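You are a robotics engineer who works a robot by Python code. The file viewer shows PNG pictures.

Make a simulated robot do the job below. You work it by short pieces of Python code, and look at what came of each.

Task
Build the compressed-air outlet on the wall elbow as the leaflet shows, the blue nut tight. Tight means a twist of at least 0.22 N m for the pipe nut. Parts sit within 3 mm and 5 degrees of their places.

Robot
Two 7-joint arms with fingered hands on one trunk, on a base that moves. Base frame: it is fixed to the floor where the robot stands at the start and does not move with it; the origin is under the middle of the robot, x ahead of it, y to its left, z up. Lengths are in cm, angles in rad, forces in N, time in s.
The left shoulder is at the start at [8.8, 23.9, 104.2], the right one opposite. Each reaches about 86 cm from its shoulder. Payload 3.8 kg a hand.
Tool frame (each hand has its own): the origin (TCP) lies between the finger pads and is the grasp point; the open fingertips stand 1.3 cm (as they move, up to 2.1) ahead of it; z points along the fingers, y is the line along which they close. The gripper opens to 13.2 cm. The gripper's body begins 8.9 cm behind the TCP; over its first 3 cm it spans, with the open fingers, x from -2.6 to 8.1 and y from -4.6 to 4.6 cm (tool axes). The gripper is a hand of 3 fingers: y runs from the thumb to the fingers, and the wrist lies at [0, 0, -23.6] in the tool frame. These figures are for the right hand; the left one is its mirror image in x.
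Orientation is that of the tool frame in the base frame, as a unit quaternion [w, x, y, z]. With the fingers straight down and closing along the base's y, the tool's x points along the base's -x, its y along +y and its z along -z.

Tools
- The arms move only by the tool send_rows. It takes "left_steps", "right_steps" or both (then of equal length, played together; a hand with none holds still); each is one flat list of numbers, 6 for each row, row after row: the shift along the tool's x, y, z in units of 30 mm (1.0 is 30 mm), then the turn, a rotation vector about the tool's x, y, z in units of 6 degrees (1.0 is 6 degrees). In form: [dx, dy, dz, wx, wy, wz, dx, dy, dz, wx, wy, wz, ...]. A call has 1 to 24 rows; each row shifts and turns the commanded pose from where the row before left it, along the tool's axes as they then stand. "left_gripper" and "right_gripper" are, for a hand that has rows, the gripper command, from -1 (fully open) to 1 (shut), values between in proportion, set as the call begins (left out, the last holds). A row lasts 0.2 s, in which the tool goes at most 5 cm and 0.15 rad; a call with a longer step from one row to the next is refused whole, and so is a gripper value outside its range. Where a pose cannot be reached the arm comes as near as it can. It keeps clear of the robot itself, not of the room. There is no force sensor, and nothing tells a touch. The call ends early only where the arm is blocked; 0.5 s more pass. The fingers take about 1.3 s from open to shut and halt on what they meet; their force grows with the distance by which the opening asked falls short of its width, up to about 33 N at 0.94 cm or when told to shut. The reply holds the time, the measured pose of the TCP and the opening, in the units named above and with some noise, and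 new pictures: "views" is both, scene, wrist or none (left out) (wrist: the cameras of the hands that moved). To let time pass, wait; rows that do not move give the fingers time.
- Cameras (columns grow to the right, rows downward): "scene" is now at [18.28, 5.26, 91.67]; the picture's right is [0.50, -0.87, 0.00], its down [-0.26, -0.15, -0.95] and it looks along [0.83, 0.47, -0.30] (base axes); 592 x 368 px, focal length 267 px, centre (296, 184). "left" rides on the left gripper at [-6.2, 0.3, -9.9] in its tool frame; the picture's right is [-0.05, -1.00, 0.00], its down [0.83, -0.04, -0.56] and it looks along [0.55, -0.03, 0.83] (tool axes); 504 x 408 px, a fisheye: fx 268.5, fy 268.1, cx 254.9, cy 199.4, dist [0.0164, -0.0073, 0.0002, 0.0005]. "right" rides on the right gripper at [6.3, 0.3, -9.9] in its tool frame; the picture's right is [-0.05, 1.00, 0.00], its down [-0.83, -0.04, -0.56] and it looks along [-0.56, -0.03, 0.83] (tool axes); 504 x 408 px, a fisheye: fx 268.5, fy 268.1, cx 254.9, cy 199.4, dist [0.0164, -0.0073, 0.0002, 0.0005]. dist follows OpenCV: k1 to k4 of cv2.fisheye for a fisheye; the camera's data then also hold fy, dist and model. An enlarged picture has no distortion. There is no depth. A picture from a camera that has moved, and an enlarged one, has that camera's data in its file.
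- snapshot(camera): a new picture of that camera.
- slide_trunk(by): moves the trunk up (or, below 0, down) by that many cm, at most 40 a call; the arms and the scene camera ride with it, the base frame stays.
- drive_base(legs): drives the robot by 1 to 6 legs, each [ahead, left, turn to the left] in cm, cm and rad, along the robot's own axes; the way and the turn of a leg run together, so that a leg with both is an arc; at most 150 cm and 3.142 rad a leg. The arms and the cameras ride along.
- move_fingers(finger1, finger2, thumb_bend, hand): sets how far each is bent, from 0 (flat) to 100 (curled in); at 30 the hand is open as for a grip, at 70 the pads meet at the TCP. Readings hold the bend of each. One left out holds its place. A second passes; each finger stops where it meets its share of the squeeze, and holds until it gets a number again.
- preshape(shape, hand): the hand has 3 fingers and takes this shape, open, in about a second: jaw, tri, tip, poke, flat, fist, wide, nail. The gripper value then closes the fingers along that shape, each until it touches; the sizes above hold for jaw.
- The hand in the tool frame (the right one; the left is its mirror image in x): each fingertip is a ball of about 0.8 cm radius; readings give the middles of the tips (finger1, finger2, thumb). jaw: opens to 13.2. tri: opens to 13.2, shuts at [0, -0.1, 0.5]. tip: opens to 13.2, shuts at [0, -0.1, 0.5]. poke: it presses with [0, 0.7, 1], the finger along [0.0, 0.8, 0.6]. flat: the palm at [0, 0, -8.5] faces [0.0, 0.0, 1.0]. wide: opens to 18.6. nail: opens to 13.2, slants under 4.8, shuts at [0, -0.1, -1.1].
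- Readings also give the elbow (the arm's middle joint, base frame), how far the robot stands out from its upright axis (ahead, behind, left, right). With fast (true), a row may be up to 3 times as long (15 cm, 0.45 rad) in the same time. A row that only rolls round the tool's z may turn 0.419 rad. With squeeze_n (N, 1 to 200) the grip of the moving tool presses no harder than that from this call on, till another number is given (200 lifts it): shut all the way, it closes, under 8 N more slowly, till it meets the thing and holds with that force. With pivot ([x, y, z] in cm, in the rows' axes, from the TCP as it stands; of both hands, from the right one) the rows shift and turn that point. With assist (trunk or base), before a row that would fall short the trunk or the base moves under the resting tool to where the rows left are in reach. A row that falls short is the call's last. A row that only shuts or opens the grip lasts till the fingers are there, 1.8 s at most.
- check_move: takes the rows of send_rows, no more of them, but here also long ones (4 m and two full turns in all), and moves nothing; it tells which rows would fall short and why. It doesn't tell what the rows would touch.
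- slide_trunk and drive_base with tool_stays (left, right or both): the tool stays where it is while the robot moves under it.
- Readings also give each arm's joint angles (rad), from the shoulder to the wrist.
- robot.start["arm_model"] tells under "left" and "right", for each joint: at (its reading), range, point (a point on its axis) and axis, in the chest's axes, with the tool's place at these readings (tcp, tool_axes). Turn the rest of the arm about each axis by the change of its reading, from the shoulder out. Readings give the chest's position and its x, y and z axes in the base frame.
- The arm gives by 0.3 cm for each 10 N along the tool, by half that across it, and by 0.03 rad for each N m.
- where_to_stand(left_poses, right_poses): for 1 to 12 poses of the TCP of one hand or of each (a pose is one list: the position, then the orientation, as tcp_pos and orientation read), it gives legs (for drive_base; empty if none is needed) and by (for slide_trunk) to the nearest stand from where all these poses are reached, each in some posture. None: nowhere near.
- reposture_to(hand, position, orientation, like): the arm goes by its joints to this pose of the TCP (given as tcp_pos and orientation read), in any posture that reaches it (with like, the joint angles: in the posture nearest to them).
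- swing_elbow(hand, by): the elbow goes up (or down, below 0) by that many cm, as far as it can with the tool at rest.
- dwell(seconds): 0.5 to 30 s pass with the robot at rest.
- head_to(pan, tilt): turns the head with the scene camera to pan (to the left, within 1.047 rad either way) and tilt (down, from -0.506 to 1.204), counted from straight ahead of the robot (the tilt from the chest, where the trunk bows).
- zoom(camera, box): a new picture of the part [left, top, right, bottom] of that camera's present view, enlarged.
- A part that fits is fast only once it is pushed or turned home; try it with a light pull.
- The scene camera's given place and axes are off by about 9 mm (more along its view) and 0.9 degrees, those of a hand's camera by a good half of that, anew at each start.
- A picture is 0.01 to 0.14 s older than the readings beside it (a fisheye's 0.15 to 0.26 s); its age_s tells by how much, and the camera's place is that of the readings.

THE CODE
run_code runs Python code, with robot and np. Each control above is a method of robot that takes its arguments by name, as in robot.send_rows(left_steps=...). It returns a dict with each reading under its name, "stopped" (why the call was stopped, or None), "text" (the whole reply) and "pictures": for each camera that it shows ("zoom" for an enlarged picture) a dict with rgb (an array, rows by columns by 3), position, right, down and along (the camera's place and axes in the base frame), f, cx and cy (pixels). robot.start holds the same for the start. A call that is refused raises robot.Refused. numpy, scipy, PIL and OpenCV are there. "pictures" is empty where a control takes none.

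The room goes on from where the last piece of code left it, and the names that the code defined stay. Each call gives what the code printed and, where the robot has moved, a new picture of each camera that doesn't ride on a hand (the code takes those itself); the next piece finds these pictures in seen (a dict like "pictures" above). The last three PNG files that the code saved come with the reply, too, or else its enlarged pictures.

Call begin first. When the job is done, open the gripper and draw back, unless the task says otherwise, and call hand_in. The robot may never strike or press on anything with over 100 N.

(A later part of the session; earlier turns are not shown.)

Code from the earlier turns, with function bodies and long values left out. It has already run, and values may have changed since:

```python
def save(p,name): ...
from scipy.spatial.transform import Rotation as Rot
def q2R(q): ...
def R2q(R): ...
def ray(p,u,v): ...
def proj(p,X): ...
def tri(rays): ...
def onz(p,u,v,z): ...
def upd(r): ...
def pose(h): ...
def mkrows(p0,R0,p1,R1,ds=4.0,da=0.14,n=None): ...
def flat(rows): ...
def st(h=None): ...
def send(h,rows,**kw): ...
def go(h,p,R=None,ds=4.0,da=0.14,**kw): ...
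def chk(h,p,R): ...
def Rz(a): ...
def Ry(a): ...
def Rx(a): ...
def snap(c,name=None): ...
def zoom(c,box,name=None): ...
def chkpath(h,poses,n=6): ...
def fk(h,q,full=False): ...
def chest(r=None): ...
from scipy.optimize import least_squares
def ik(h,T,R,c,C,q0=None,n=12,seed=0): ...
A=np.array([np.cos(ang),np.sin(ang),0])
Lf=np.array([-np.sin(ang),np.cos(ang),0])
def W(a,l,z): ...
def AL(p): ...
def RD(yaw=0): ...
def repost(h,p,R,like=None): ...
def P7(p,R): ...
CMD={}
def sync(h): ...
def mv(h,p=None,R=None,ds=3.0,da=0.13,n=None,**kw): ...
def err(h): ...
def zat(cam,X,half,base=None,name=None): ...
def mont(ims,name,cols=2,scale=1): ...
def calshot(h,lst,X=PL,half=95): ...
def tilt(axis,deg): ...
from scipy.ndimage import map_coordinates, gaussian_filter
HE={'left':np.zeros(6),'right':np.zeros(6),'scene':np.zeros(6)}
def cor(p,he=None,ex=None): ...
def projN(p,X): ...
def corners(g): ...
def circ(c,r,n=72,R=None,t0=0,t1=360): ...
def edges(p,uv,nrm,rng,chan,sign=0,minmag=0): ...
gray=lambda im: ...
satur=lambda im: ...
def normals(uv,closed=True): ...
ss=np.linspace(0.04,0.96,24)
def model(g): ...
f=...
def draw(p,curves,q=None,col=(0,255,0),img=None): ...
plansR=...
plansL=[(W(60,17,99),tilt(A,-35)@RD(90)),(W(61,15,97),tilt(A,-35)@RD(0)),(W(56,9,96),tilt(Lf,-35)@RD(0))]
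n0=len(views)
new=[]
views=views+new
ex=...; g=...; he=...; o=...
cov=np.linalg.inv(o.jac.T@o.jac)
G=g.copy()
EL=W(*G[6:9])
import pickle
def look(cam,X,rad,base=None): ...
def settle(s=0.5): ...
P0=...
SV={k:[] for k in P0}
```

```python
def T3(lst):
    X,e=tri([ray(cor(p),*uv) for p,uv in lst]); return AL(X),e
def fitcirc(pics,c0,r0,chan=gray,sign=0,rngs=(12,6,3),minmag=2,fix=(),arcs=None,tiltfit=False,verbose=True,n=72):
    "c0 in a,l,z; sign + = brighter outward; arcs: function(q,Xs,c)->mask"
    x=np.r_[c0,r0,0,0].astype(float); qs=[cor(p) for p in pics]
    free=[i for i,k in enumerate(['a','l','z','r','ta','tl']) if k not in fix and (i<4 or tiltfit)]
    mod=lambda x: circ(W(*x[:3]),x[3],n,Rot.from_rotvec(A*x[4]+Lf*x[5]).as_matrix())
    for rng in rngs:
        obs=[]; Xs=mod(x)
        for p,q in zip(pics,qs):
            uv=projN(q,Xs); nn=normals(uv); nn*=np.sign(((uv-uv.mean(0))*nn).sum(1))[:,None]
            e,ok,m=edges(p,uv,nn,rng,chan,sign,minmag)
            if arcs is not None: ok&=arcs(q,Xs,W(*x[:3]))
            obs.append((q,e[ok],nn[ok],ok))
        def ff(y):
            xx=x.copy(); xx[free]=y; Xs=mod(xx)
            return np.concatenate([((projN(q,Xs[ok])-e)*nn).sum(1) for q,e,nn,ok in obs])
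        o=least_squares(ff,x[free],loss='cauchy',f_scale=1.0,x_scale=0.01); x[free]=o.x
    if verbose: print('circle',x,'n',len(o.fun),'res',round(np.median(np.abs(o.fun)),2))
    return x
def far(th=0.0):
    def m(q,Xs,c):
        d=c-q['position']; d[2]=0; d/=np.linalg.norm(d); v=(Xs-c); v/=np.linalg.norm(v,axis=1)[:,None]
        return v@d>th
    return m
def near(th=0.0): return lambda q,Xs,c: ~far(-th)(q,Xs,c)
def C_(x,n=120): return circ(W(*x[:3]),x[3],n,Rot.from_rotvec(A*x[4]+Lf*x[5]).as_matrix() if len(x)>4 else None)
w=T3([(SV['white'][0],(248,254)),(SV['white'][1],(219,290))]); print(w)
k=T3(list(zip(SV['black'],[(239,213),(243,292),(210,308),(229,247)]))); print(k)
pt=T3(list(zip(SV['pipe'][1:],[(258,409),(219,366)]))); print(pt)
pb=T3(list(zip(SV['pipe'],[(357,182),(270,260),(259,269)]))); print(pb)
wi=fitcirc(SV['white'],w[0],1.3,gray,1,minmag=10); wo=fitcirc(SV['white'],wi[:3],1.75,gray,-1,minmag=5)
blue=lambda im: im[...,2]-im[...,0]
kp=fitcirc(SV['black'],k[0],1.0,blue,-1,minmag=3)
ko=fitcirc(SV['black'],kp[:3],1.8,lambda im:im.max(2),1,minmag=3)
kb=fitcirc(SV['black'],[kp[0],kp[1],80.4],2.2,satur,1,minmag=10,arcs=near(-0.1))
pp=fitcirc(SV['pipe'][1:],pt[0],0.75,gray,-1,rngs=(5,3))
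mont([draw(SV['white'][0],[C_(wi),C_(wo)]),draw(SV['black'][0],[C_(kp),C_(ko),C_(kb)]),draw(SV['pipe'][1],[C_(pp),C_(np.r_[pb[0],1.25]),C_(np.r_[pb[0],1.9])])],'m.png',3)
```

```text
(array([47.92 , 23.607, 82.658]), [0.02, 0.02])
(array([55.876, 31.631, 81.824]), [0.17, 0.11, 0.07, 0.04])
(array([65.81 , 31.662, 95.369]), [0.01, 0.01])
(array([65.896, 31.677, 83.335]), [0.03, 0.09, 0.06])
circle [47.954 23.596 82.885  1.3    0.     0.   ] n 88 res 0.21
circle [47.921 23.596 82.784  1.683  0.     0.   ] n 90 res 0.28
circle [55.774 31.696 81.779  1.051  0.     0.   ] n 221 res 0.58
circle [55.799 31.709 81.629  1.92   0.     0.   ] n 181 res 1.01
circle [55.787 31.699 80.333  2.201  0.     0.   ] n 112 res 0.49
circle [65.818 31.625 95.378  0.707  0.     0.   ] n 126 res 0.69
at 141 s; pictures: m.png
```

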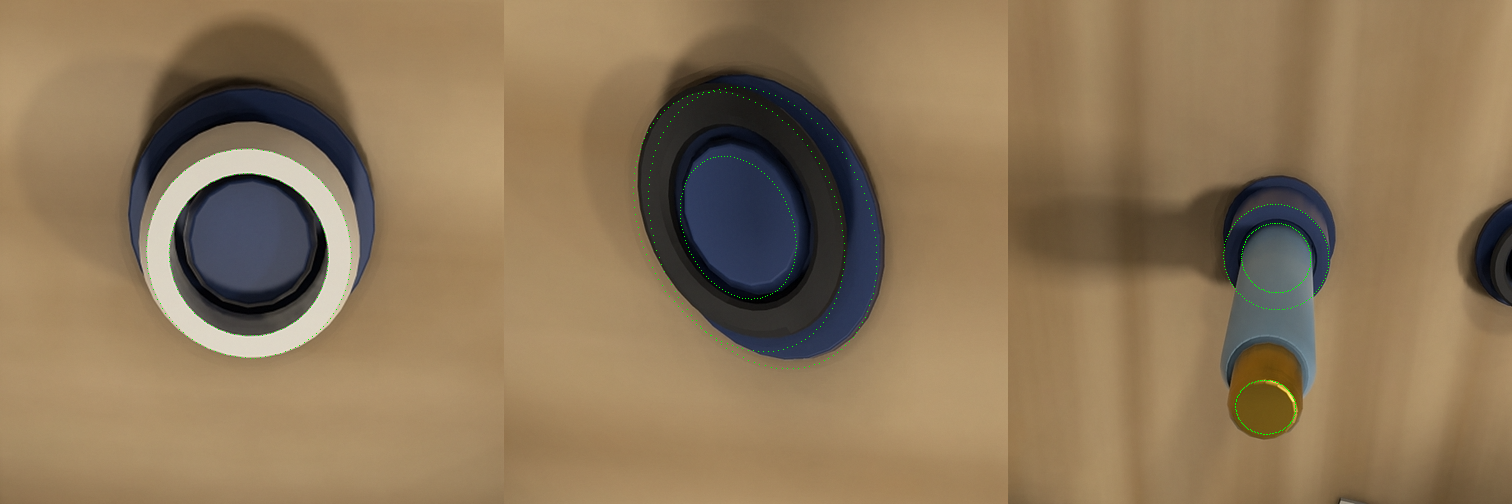

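```python
mv('left',W(60,18,100),RD(0))
def grip(h,val,rows=1,**kw):
    return send(h,[[0]*6]*rows,**{h+'_gripper':val},**kw)
ims=[]
for val in (0,0.3,0.5,0.6,0.7,0.8,1.0):
    r=grip('left',val); r=settle()
    print(val,r['left_finger_gap'],r['left_bend'],r['left_fingertips'])
    if val in (0.6,): 
        ims.append(look('scene',pose('left')[0]+[0,0,3],6)); ims.append(snap('left'))
mont(ims,'m.png',2)
r=grip('left',0.0)
```

```text
0 6.62 [50.0, 50.0, 50.0] [[-1.17, 4.04, 0.49], [1.25, 4.14, 0.51], [0.03, -4.15, 0.37]]
0.3 4.68 [56.0, 56.0, 56.0] [[-1.22, 3.11, 0.54], [1.21, 3.08, 0.5], [0.0, -3.13, 0.4]]
0.5 3.27 [60.0, 60.0, 60.0] [[-1.26, 2.4, 0.51], [1.27, 2.39, 0.48], [0.0, -2.53, 0.45]]
0.6 2.53 [62.0, 62.0, 63.0] [[-1.18, 2.1, 0.53], [1.22, 2.1, 0.42], [-0.07, -2.21, 0.48]]
0.7 1.98 [64.0, 64.0, 64.0] [[-1.23, 1.77, 0.51], [1.24, 1.71, 0.51], [-0.05, -1.89, 0.31]]
0.8 1.34 [66.0, 66.0, 66.0] [[-1.2, 1.54, 0.5], [1.16, 1.46, 0.53], [-0.04, -1.59, 0.38]]
1.0 0.0 [74.0, 74.0, 74.0] [[-1.28, -0.13, 0.24], [1.22, -0.12, 0.15], [0.04, 0.1, 0.03]]
at 156 s; pictures: scene, m.png
```

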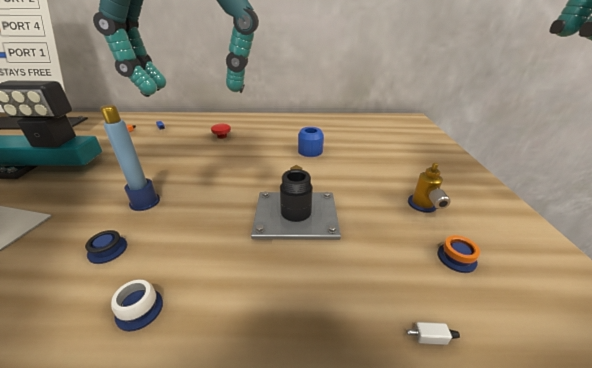

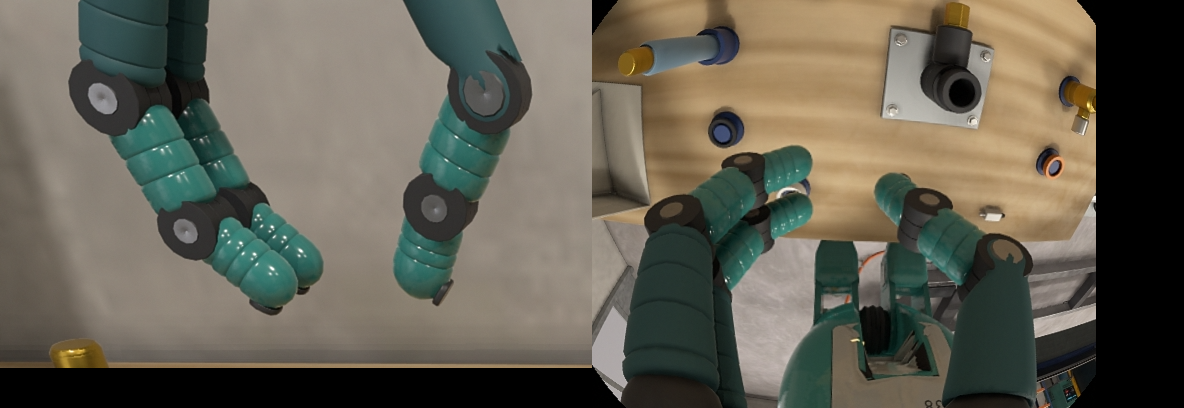

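```python
mv('left',W(60,24,104),RD(0))
for p,R,names in [(W(54,-12,96),RD(0),['orange','valve']),(W(56,-12,96),RD(90),['orange']),(W(64,-12,96),RD(90),['valve']),(W(64,-12,96),RD(-90),['valve']),(W(59,-12,96),RD(-170),['orange','valve']),(W(70,-2,97),tilt(Lf,-15)@RD(-60),['nut']),(W(73,4,95),tilt(Lf,-25)@RD(0),['nut'])]:
    mv('right',p,R); settle(); b=snap('right')
    for k in names: SV[k].append(look('right',P0[k],4.5,b))
mont(SV['orange']+SV['nut'],'m.png',3,0.8); mont(SV['valve'],'m2.png',2)
```

```text
at 180 s; pictures: scene, m.png, m2.png
```

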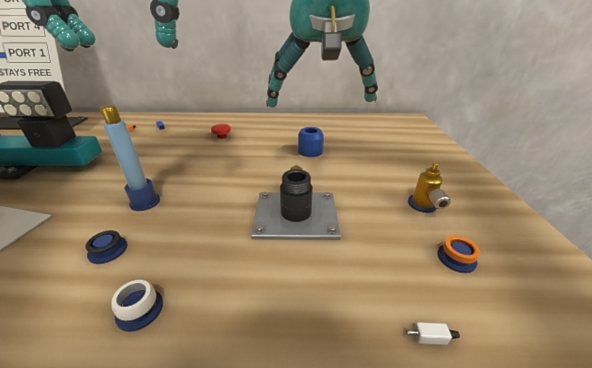

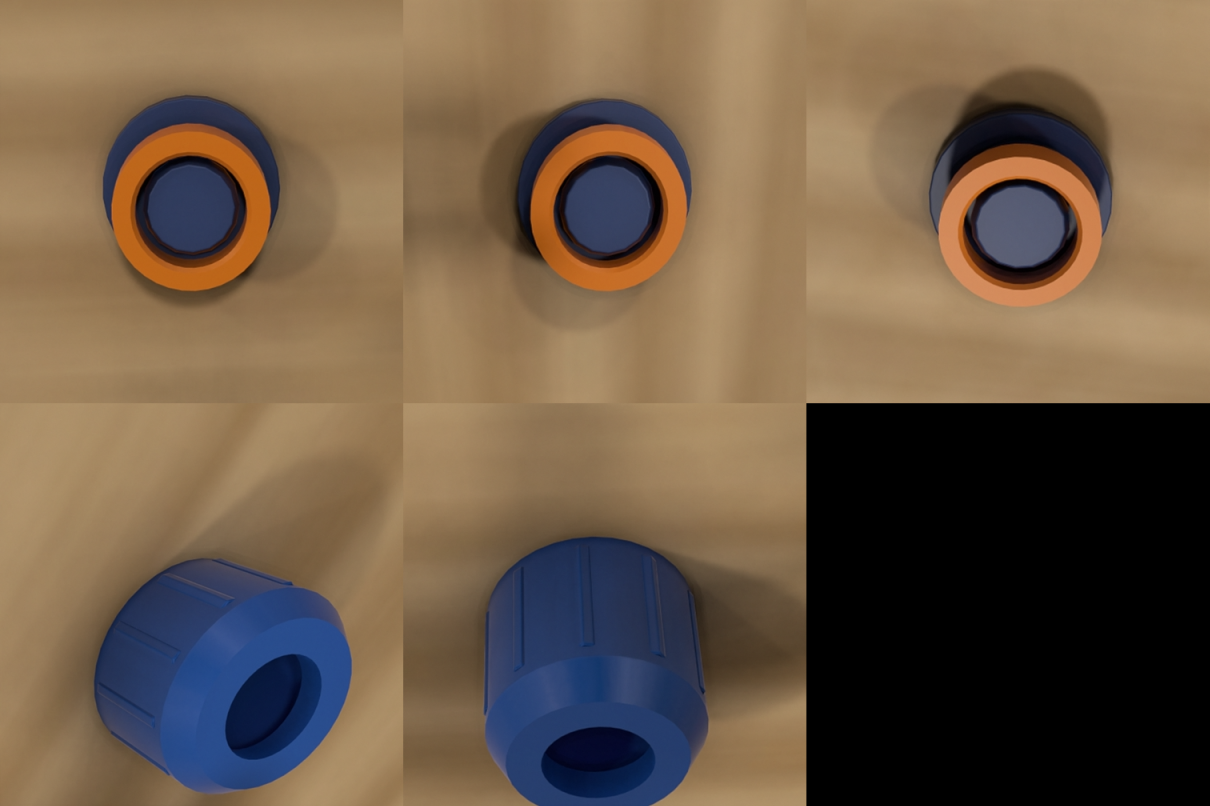

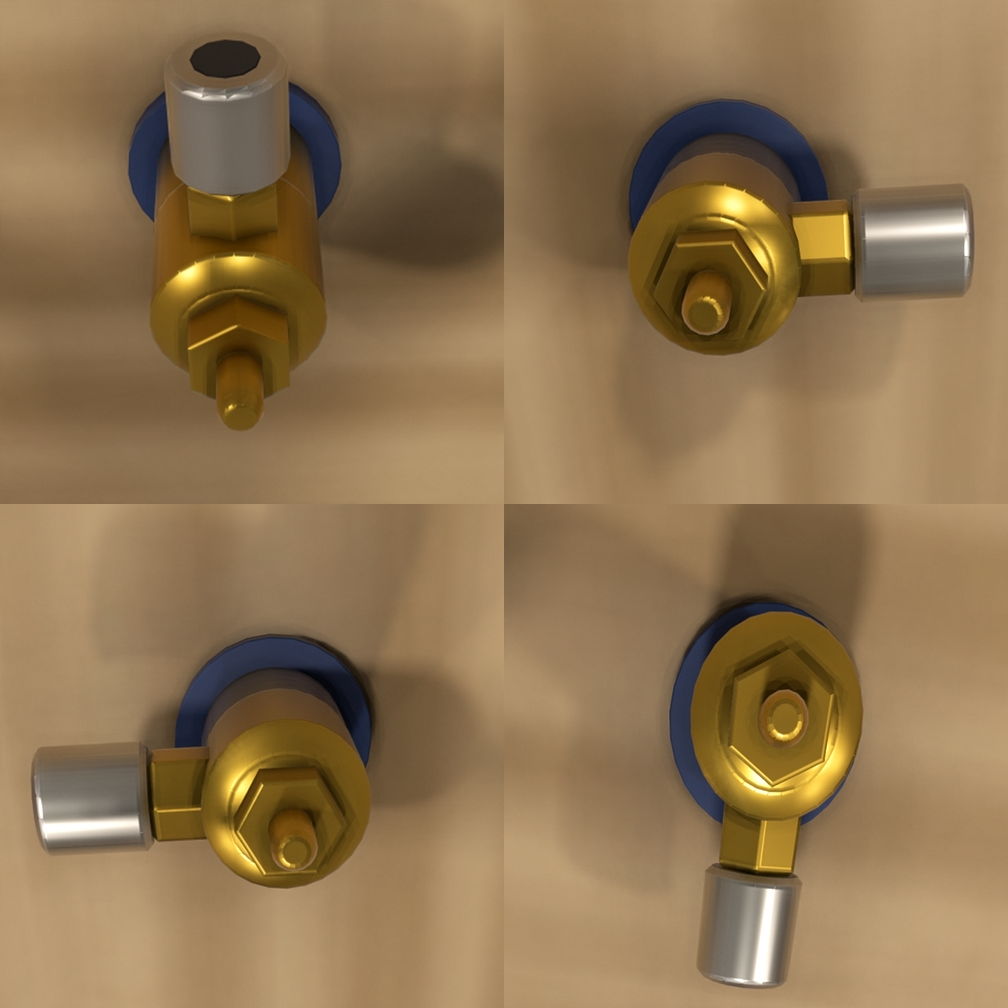

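```python
oc=T3(list(zip(SV['orange'],np.array([(191,212),(609-403,211),(1020-806,231)])/0.8))); print(oc)
red=lambda im: im[...,0]
oi=fitcirc(SV['orange'],oc[0],1.35,red,1,minmag=5); oo=fitcirc(SV['orange'],oi[:3],2.0,satur,-1,minmag=5,arcs=far(-0.2))
vt=T3(list(zip(SV['valve'],[(240,413),(705-504,317),(291,854-504),(785-504,720-504)]))); print('stem top',vt)
vb=fitcirc(SV['valve'],[vt[0][0],vt[0][1],80.3],2.2,satur,1,rngs=(15,6,3),minmag=10,arcs=near(0))
print('outlet end',T3(list(zip(SV['valve'],[(226,58),(972-504,241),(33,801-504),(742-504,984-504)]))))
print('outlet in',T3(list(zip(SV['valve'][1:],[(857-504,246),(150,797-504),(753-504,868-504)]))))
nt=T3(list(zip(SV['nut'],np.array([(273,707-403),(598-403,762-403)])/0.8))); print('nut',nt)
ni=fitcirc(SV['nut'],nt[0],1.33,gray,1,rngs=(8,4,3))
nb=fitcirc(SV['nut'],[ni[0],ni[1],80.1],2.8,satur,1,rngs=(20,8,3),arcs=near(0.1),minmag=10,fix=('a','l'))
mont([draw(SV['orange'][0],[C_(oi),C_(oo)]),draw(SV['valve'][1],[C_(vb),C_(np.r_[vt[0],0.35]),C_(np.r_[vt[0][:2],85.2,1.5])]),draw(SV['nut'][0],[C_(ni),C_(nb),C_(np.r_[ni[:2],ni[2]-0.8,nb[3]])])],'m.png',3)
```

```text
(array([ 54.764, -12.268,  81.968]), [0.05, 0.03, 0.03])
circle [ 54.805 -12.23   81.924   1.318   0.      0.   ] n 182 res 0.23
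circle [ 54.825 -12.232  81.985   1.89    0.      0.   ] n 94 res 0.31
stem top (array([ 65.761, -12.318,  87.384]), [0.08, 0.06, 0.12, 0.07])
circle [ 65.82  -12.334  80.198   2.224   0.      0.   ] n 80 res 0.31
outlet end (array([ 60.865, -12.292,  83.915]), [0.09, 0.08, 0.11, 0.06])
outlet in (array([ 63.141, -12.331,  83.724]), [0.04, 0.08, 0.12])
nut (array([84.099,  4.735, 84.724]), [0.04, 0.04])
circle [84.004  4.666 84.841  1.356  0.     0.   ] n 111 res 0.16
circle [84.004  4.666 80.08   2.68   0.     0.   ] n 55 res 0.39
at 180 s; pictures: m.png
```

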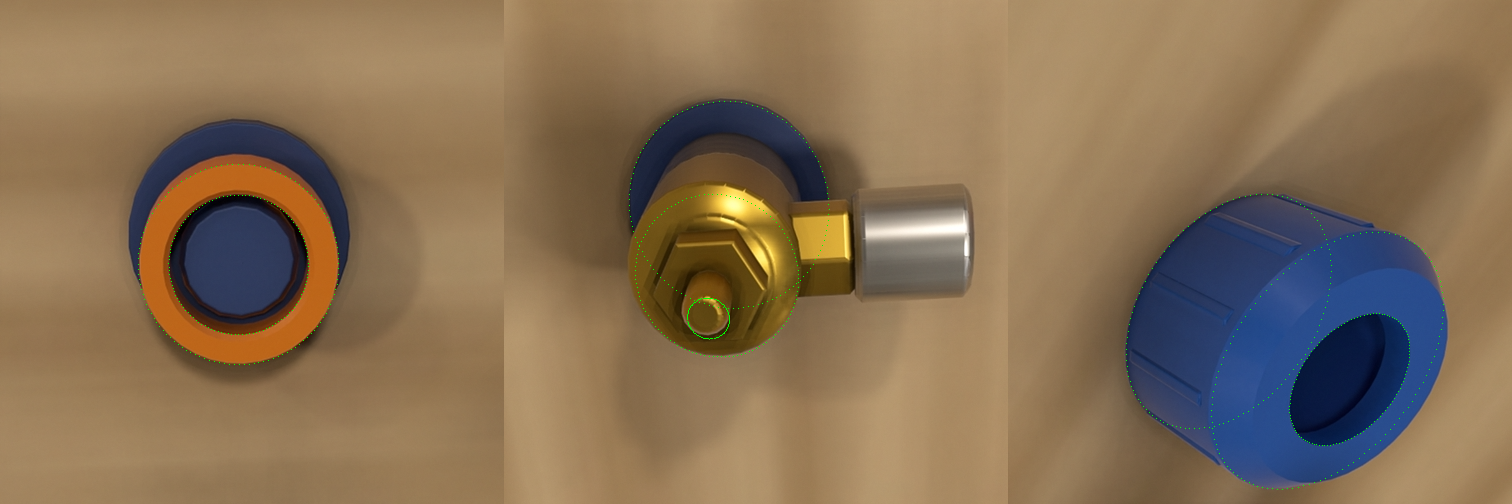

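```python
SIDE=(W(62.8,-7,93),tilt(A,38)@RD(90))
mv('right',W(64,-5,98),RD(30)); mv('right',*SIDE); settle()
b=snap('scene')
items=[(np.r_[G[6:10]],gray,1),(wi[:4],gray,1),(oi[:4],red,1),(ni[:4],gray,1),(kp[:4],blue,-1)]
zs=[look('scene',W(*c[:3]),4.5,b) for c,_,_ in items]; zp=look('scene',W(*pp[:3]),4,b)
mont([draw(z,[C_(c)]) for z,(c,_,_) in zip(zs,items)]+[draw(zp,[C_(pp)])],'m.png',3,1)
zr=look('right',EL,6); save(dict(rgb=draw(zr,[C_(G[6:10])])),'r.png')
```

```text
at 184 s; pictures: scene, m.png, r.png
```

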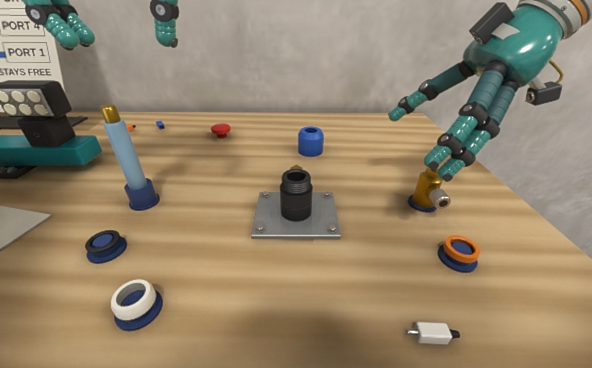

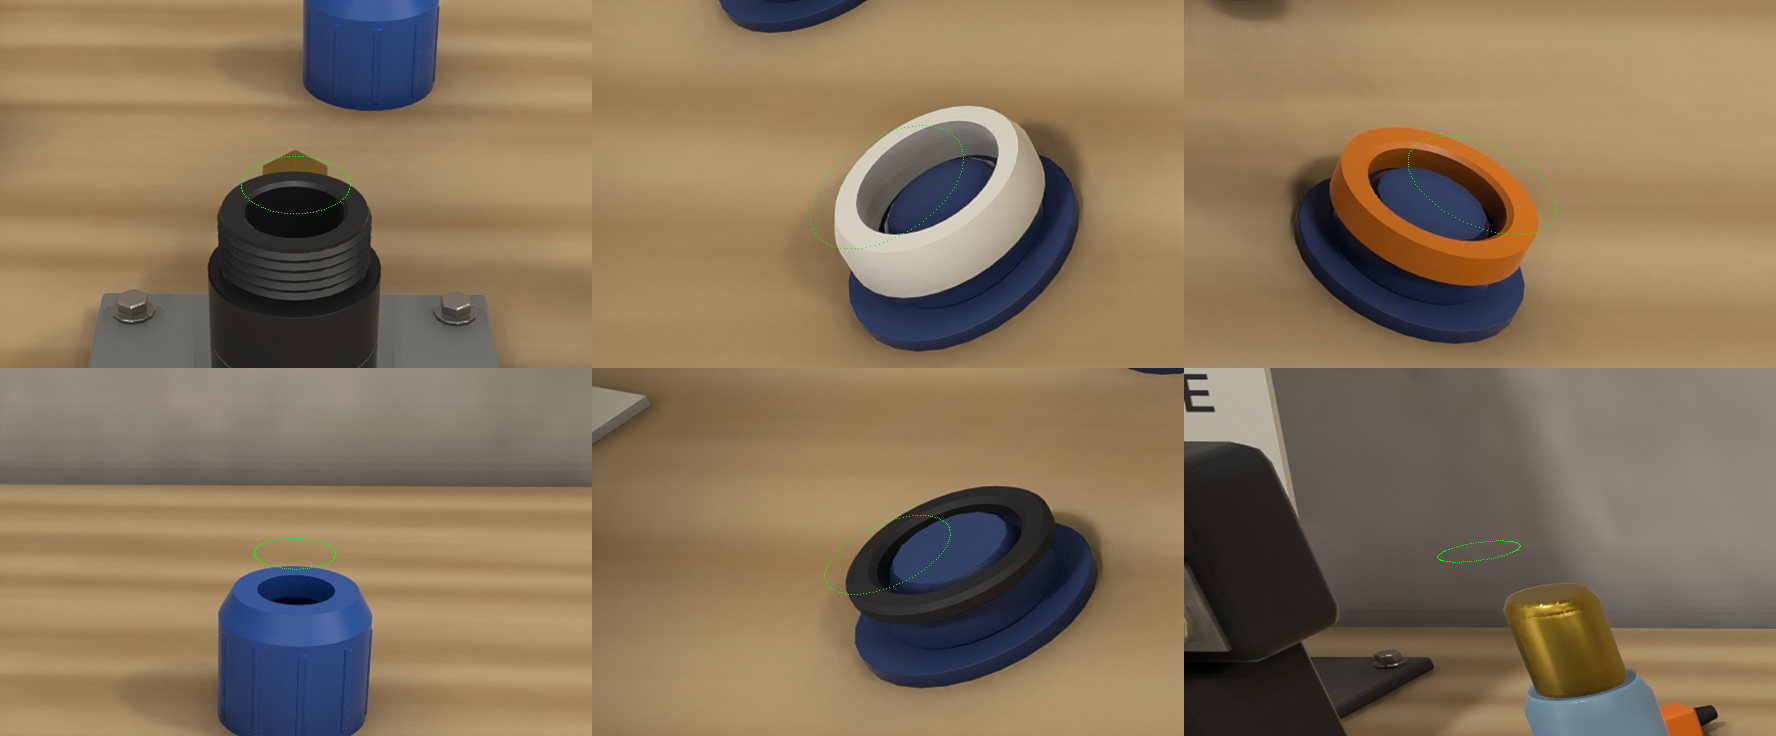

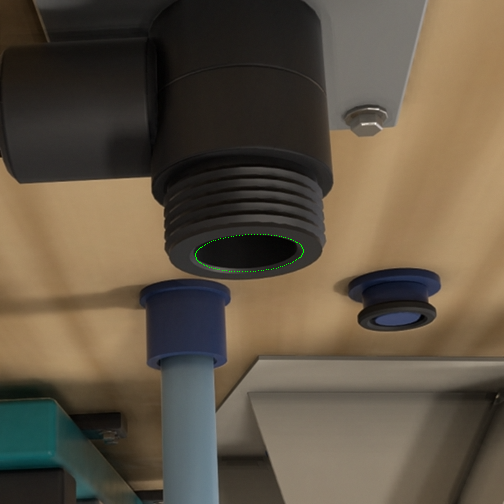

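```python
cen=[(294,209),(928-592,178),(1441-1184,194),(296,590-368),(952-592,548-368),(1548-1184,595-368)]
Xc=[W(*c[:3]) for c,_,_ in items]+[W(*pp[:3])]
def f(x): return np.r_[np.concatenate([projN(cor(z,x),X)[0]-uv for z,X,uv in zip(zs+[zp],Xc,cen)])/2,x/[1,1,1.5,.015,.015,.015]]
o=least_squares(f,np.zeros(6)); print(o.x,o.fun[:12]*2); HE['scene']=o.x
mont([draw(z,[C_(c)]) for z,(c,_,_) in zip(zs,items)]+[draw(zp,[C_(pp)])],'m.png',3,1)
PIPE=np.array([65.84,31.65])
grip('left',-0.1)
R=RD(0); ytool=R[:,1]
mv('left',W(*PIPE,101)-0.145*ytool,R); settle(); print(err('left'))
mv('left',W(*PIPE,89.6)-0.145*ytool,R,ds=2); settle(); print(err('left')); st('left')
```

```text
[ 0.309 -0.04  -1.523  0.014 -0.009 -0.004] [ 2.484 -1.587  3.011 -9.13  -0.94   2.978  2.988 -3.152 -5.134  7.004
 -0.819  2.581]
(array([0.171, 0.151, 0.1  ]), array([-0.004,  0.001,  0.002]))
(array([0.163, 0.133, 0.2  ]), array([-0.004,  0.001,  0.002]))
left [49.29, 54.11, 89.8] [0.0, -0.192, 0.981, -0.002] gap 7.22 j [1.644, 0.986, -1.679, 1.428, -1.367, 1.218, -0.834] elb [22.06, 60.76, 122.99]
at 189 s; pictures: scene, m.png
```

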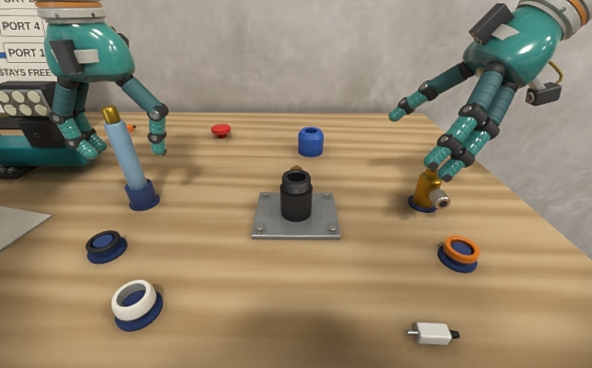

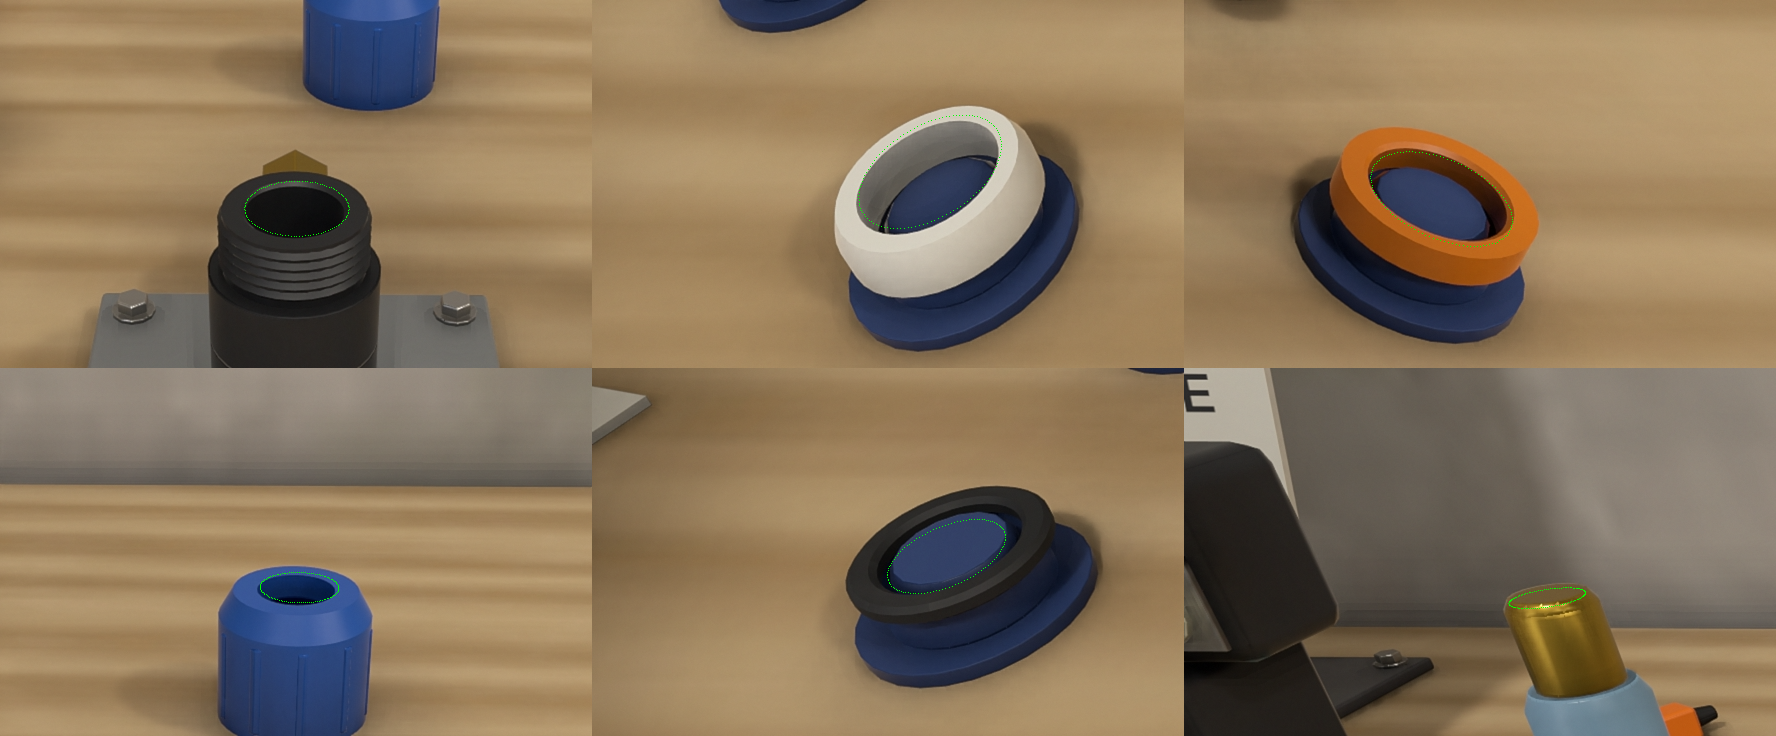

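```python
def meanerr(h,n=4,show=False):
    es=[]
    for i in range(n):
        send(h,[[0,0,-0.03,0,0,0],[0,0,0.03,0,0,0]]); settle(); es.append(np.r_[err(h)])
    es=np.array(es)
    if show: print(es)
    return es.mean(0)
def trim(h,n=4,show=False):
    e=meanerr(h,n,show); p,R=CMD[h]
    CMD[h]=(p+W(*e[:3]),Rot.from_rotvec(W(*e[3:])).as_matrix()@R)
    mv(h,p,R); settle(); print('trimmed',e)
trim('left',5,True)
z=look('left',W(*PIPE,89),7)
save(dict(rgb=draw(z,[C_(np.r_[PIPE,zz,1.25]) for zz in (83.3,89,93.3)])),'l.png')
```

```text
[[ 0.116 -0.01   0.17  -0.004  0.001  0.002]
 [ 0.032  0.261  0.1   -0.004  0.001  0.002]
 [ 0.091  0.033  0.06  -0.004  0.001  0.002]
 [ 0.083  0.068  0.04  -0.004  0.001  0.002]
 [-0.08   0.091  0.17  -0.004  0.001  0.002]]
trimmed [ 0.048  0.089  0.108 -0.004  0.001  0.002]
at 196 s; pictures: scene, l.png
```

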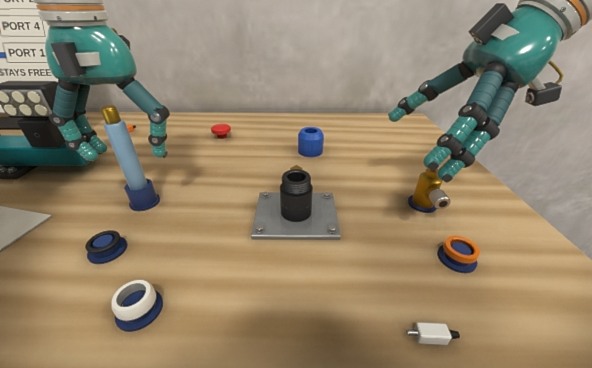

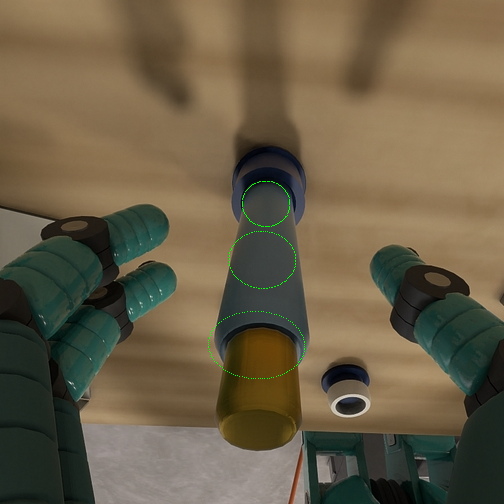

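```python
r=grip('left',0.45); r=grip('left',1.0,squeeze_n=7); r=settle(); print(r['left_finger_gap'],r['left_fingertips'],err('left'))
r=grip('left',1.0,squeeze_n=25); r=settle(); print(r['left_finger_gap'],r['left_fingertips'],err('left'))
p,R=CMD['left']
mv('left',p+[0,0,1.0],ds=0.4); r=settle(); print(err('left'))
mv('left',p+[0,0,5],ds=0.8); r=settle(); print(r['left_finger_gap'],r['left_fingertips'],err('left'))
z=look('scene',W(*PIPE,90),11); save(z,'z1.png')
```

```text
1.62 [[-1.23, 1.63, 0.53], [1.25, 1.68, 0.46], [-0.05, -1.71, 0.42]] (array([-0.055, -0.059, -0.1  ]), array([ 0.006, -0.001,  0.004]))
1.63 [[-1.19, 1.67, 0.53], [1.18, 1.59, 0.49], [0.07, -1.46, 0.36]] (array([-0.045, -0.063, -0.11 ]), array([ 0.006, -0.001,  0.004]))
(array([0.128, 0.072, 0.   ]), array([ 0.006, -0.001,  0.004]))
1.63 [[-1.19, 1.67, 0.53], [1.18, 1.59, 0.49], [0.07, -1.46, 0.36]] (array([ 0.024,  0.028, -0.1  ]), array([ 0.006, -0.001,  0.004]))
at 203 s; pictures: scene, z1.png
```

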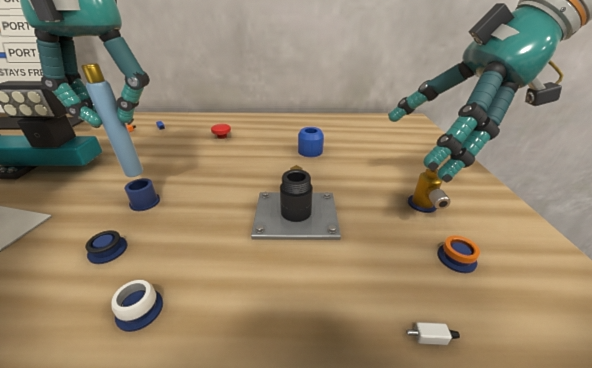

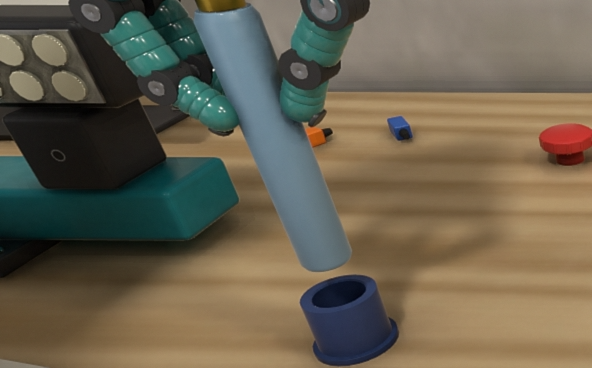

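```python
p,R=CMD['left']
mv('left',[p[0],p[1],99.5],ds=2)
EA=G[6:8].copy()
mv('left',W(*EA,99.5)-0.145*R[:,1],ds=2); mv('left',W(*EA,97.3)-0.145*R[:,1],ds=1); settle(1); print(err('left'))
zs_=look('scene',W(*EA,93),9); zr=look('right',W(*EA,93),10); zl=look('left',W(*EA,88),4)
cv=[C_(np.r_[EA,zz,1.25]) for zz in (88,92,96,100)]+[C_(G[6:10])]
mont([draw(zs_,cv),draw(zr,cv)[::-1,::-1],draw(zl,cv)],'m.png',3)
```

```text
(array([-0.053,  0.06 , -0.04 ]), array([0.009, 0.002, 0.002]))
at 210 s; pictures: scene, m.png
```

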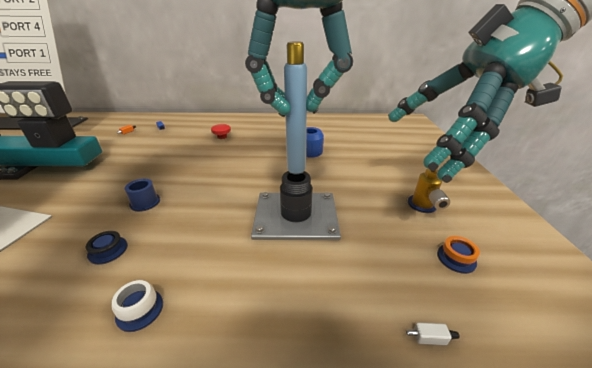

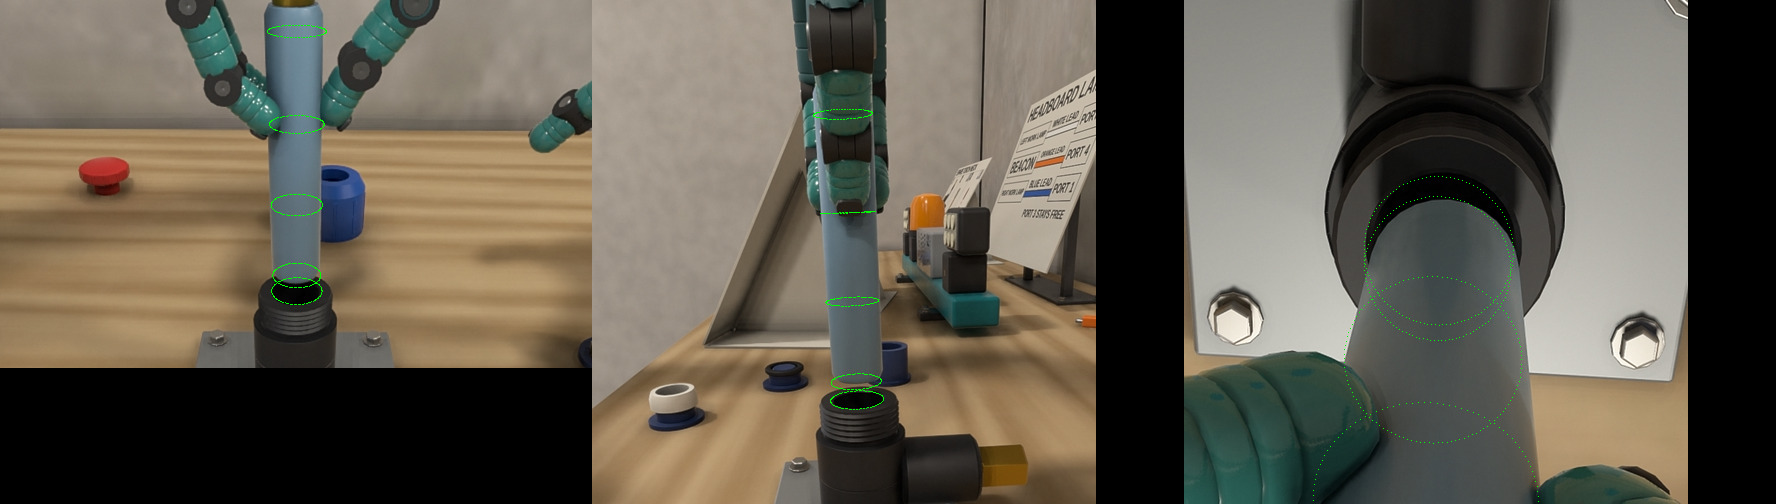

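```python
def sil(p,c,zs,r,rng=0.35,verbose=True):
    "lateral centre offset (along +a or +l, whichever is across the view) and radius at heights zs"
    q=cor(p); d=W(c[0],c[1],0)-q['position']; d[2]=0; D=np.linalg.norm(d); d/=D; e=np.cross([0,0,1],d)
    ax='a' if abs(e@A)>abs(e@Lf) else 'l'
    if e@(A if ax=='a' else Lf)<0: e=-e
    img=gaussian_filter(p['rgb'].astype(float),(0.7,0.7,0)); out=[]
    for z in zs:
        res=[]
        for sg in (-1,1):
            s=sg*r+np.arange(-rng,rng,0.005); gm=0
            for dz in (-0.1,-0.05,0,0.05,0.1):
                uv=projN(q,W(c[0],c[1],z+dz)+np.outer(s,e))
                v=np.array([map_coordinates(img[...,k],[uv[:,1],uv[:,0]],order=1,mode='nearest') for k in range(3)])
                gm=gm+np.linalg.norm(np.gradient(v,axis=1),axis=0)
            gm=gaussian_filter(gm,3); res.append(s[gm.argmax()])
        hw=(res[1]-res[0])/2
        out.append((z,(res[0]+res[1])/2,hw*D/np.hypot(D,hw)))
    if verbose: print(p['cam'],ax,' '.join('z%.1f:%+.2f(r%.2f)'%o for o in out))
    return np.array(out)
zs_=look('scene',W(*EA,88),5.5); zr=look('right',W(*EA,89),7)
for p in (zs_,zr):
    sil(p,EA,[88.6,89.5,90.5,91.5,93,94.5],1.22); sil(p,EA,[85.5,86,86.5],1.95); sil(p,EA,[83,83.5,84,84.5],2.25)
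z2=look('scene',W(*EA,97),6); sil(z2,EA,[93,94.5,98.5,99.5,100.3],1.22); sil(z2,EA,[101.8,102.4],.85)
mont([zs_,zr['rgb'][::-1,::-1]],'m.png',2)
```

```text
scene l z88.6:+0.01(r1.21) z89.5:+0.05(r1.25) z90.5:+0.05(r1.25) z91.5:+0.06(r1.25) z93.0:+0.05(r1.24) z94.5:+0.07(r1.22)
scene l z85.5:+0.08(r2.21) z86.0:+0.08(r1.98) z86.5:+0.07(r1.98)
scene l z83.0:+0.09(r2.27) z83.5:+0.09(r2.27) z84.0:+0.08(r2.27) z84.5:+0.09(r2.27)
right a z88.6:+0.09(r1.26) z89.5:+0.09(r1.25) z90.5:+0.08(r1.26) z91.5:+0.14(r1.28) z93.0:+0.08(r1.23) z94.5:+0.04(r1.24)
right a z85.5:+0.08(r2.20) z86.0:+0.09(r1.99) z86.5:+0.09(r1.99)
right a z83.0:+0.14(r2.32) z83.5:+0.12(r2.31) z84.0:+0.10(r2.29) z84.5:+0.15(r2.34)
scene l z93.0:+0.06(r1.24) z94.5:+0.09(r1.22) z98.5:+0.12(r1.24) z99.5:+0.13(r1.24) z100.3:+0.13(r1.24)
scene l z101.8:+0.14(r0.88) z102.4:+0.15(r0.88)
at 210 s; pictures: m.png
```

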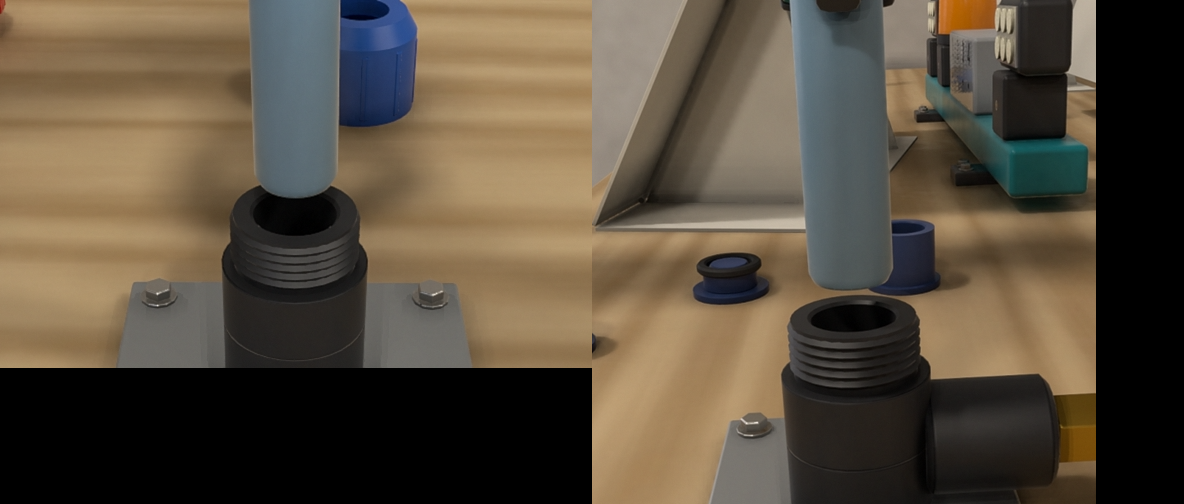

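```python
p,R=CMD['left']; R=tilt(A,np.degrees(0.007))@R; p=p-0.03*Lf
mv('left',p,R); settle()
for z in (96.5,96.0,95.5,95,94.5,94):
    mv('left',[p[0],p[1],z],R,ds=0.25); r=settle(); print(z,err('left'),r['left_fingertips'])
    if err('left')[0][2]>0.3: break
zs_=look('scene',W(*EA,92),10); zr=look('right',W(*EA,92),10)
mont([zs_,zr['rgb'][::-1,::-1]],'m.png',2)
```

```text
96.5 (array([ 0.09 ,  0.042, -0.14 ]), array([0.002, 0.002, 0.002])) [[-1.22, 1.47, 0.45], [1.18, 1.59, 0.49], [0.02, -1.58, 0.37]]
96.0 (array([-0.009,  0.093, -0.16 ]), array([0.002, 0.002, 0.002])) [[-1.22, 1.47, 0.45], [1.18, 1.59, 0.49], [0.02, -1.58, 0.37]]
95.5 (array([-0.079,  0.025, -0.02 ]), array([0.002, 0.002, 0.002])) [[-1.22, 1.47, 0.45], [1.18, 1.59, 0.49], [0.02, -1.58, 0.37]]
95 (array([-0.011, -0.046, -0.09 ]), array([0.002, 0.002, 0.002])) [[-1.22, 1.47, 0.45], [1.18, 1.59, 0.49], [0.02, -1.58, 0.37]]
94.5 (array([-0.005, -0.005, -0.02 ]), array([0.002, 0.002, 0.002])) [[-1.22, 1.47, 0.45], [1.18, 1.59, 0.49], [0.02, -1.58, 0.37]]
94 (array([ 0.037, -0.141, -0.08 ]), array([0.002, 0.002, 0.002])) [[-1.22, 1.47, 0.45], [1.18, 1.59, 0.49], [0.02, -1.58, 0.37]]
at 218 s; pictures: scene, m.png
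```

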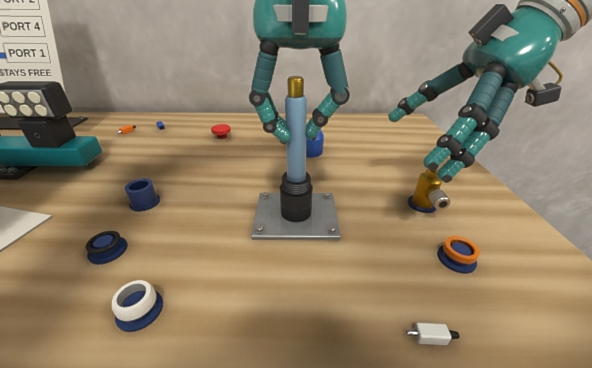

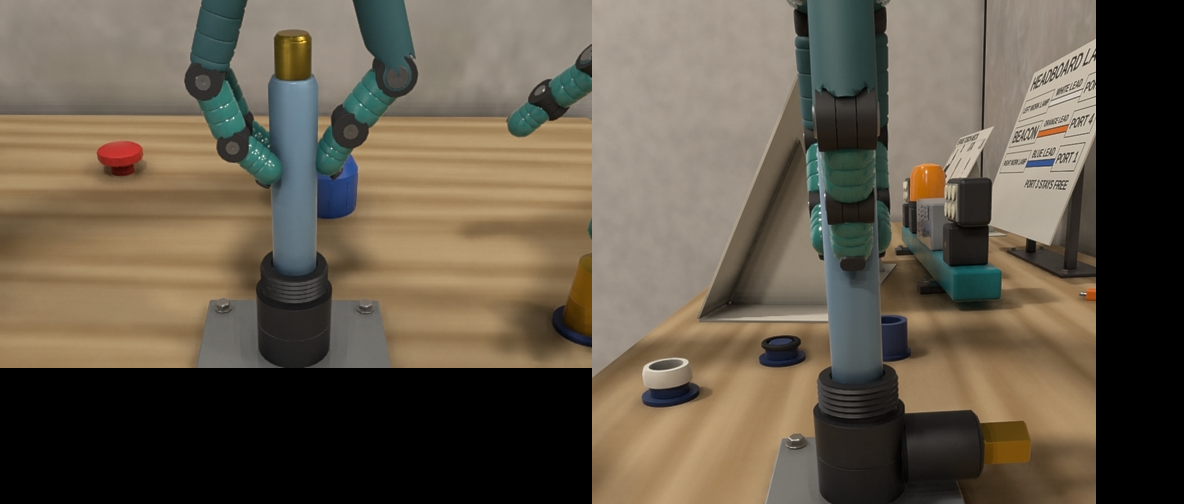

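```python
def zedge(p,c,z0,off=0,rng=0.6,side=0):
    "height of a horizontal edge on the vertical line through c shifted by off toward the camera"
    q=cor(p); d=W(c[0],c[1],0)-q['position']; d[2]=0; d/=np.linalg.norm(d); e=np.cross([0,0,1],d)
    img=gaussian_filter(p['rgb'].astype(float),(0.7,0.7,0)); s=z0+np.arange(-rng,rng,0.005); gm=0
    for de in (-0.1,0,0.1):
        uv=projN(q,W(c[0],c[1],0)-d*off+e*(de+side)+np.outer(s,[0,0,1]))
        v=np.array([map_coordinates(img[...,k],[uv[:,1],uv[:,0]],order=1,mode='nearest') for k in range(3)])
        gm=gm+np.linalg.norm(np.gradient(v,axis=1),axis=0)
    return s[gaussian_filter(gm,3).argmax()]
p,R=CMD['left']
for z in np.arange(94,90.9,-0.3):
    mv('left',[p[0],p[1],z],R,ds=0.2); r=settle()
    zz=look('scene',W(*EA,z+5.5),3); top=zedge(zz,EA,z+5.9,-0.7,0.9)
    print(round(z,1),err('left')[0],r['left_fingertips'],'top',round(top,2),round(top-z,2))
    if err('left')[0][2]>0.4 or top-z>6.6: break
zs_=look('scene',W(*EA,92),10); zr=look('right',W(*EA,92),10)
mont([zs_,zr['rgb'][::-1,::-1]],'m.png',2)
```

```text
94.0 [ 0.041 -0.132 -0.07 ] [[-1.22, 1.47, 0.45], [1.18, 1.59, 0.49], [0.02, -1.58, 0.37]] top 99.72 5.72
93.7 [ 0.067 -0.067 -0.06 ] [[-1.22, 1.47, 0.45], [1.18, 1.59, 0.49], [0.02, -1.58, 0.37]] top 99.44 5.74
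93.4 [ 0.108 -0.019 -0.14 ] [[-1.22, 1.47, 0.45], [1.18, 1.59, 0.49], [0.02, -1.58, 0.37]] top 99.14 5.74
93.1 [ 0.151  0.061 -0.17 ] [[-1.22, 1.47, 0.45], [1.18, 1.59, 0.49], [0.02, -1.58, 0.37]] top 98.85 5.75
92.8 [ 0.068  0.202 -0.27 ] [[-1.22, 1.47, 0.45], [1.18, 1.59, 0.49], [0.02, -1.58, 0.37]] top 98.53 5.73
92.5 [-0.057 -0.027 -0.2  ] [[-1.22, 1.47, 0.45], [1.18, 1.59, 0.49], [0.02, -1.58, 0.37]] top 98.28 5.78
92.2 [ 0.073  0.082 -0.05 ] [[-1.22, 1.47, 0.45], [1.18, 1.59, 0.49], [0.02, -1.58, 0.37]] top 98.02 5.82
91.9 [0.041 0.03  0.2  ] [[-1.22, 1.47, 0.45], [1.18, 1.59, 0.49], [0.02, -1.58, 0.37]] top 97.95 6.05
91.6 [0.164 0.012 0.32 ] [[-1.22, 1.47, 0.45], [1.21, 1.55, 0.36], [0.02, -1.58, 0.37]] top 97.95 6.35
91.3 [ 0.097 -0.047  0.71 ] [[-1.25, 1.47, 0.5], [1.21, 1.55, 0.36], [0.02, -1.58, 0.37]] top 97.95 6.65
at 229 s; pictures: scene, m.png
```

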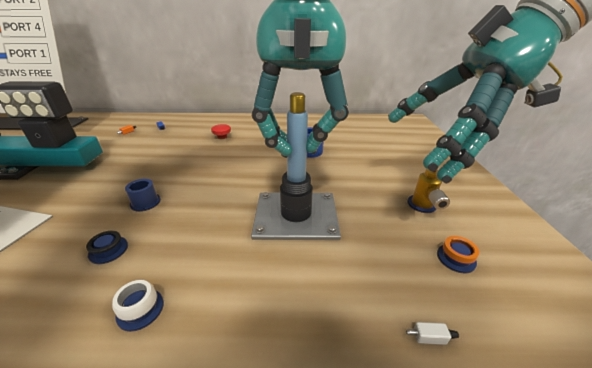

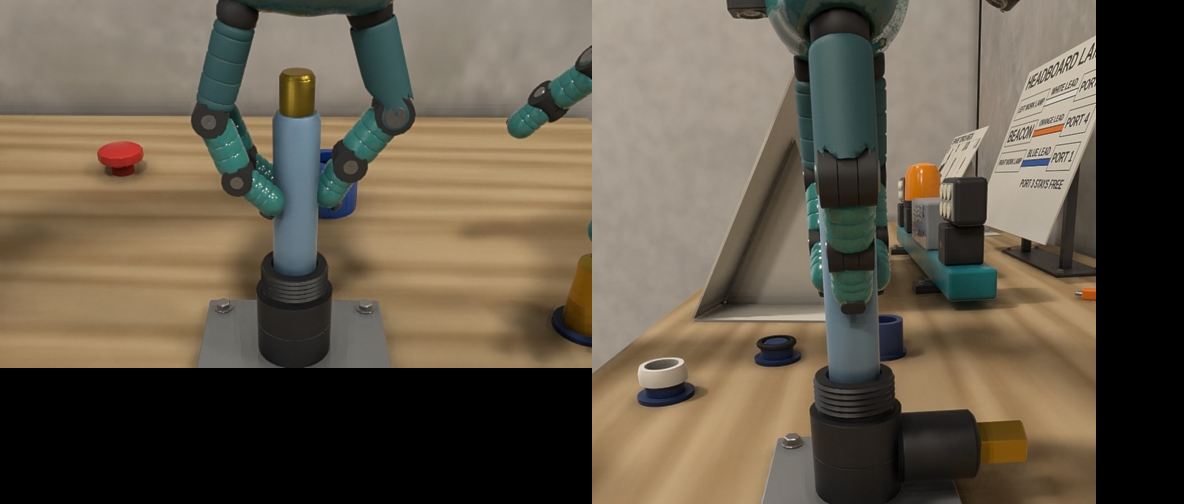

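```python
for z in (91.9,92.1,92.25,92.4):
    mv('left',[p[0],p[1],z],R,ds=0.2); r=settle()
    zz=look('scene',W(*EA,97.7),3); top=zedge(zz,EA,98.1,-0.7,0.7)
    print(round(z,2),err('left')[0],'top',round(top,2),round(top-z,2))
    if top>98.1: break
```

```text
91.9 [ 0.067 -0.067 -0.01 ] top 97.96 6.06
92.1 [ 0.063 -0.076 -0.2  ] top 97.96 5.86
92.25 [-0.026  0.024 -0.07 ] top 98.04 5.78
92.4 [ 0.012  0.009 -0.06 ] top 98.2 5.8
at 233 s; pictures: scene, 396_zoom.png, 400_zoom.png, 404_zoom.png
```

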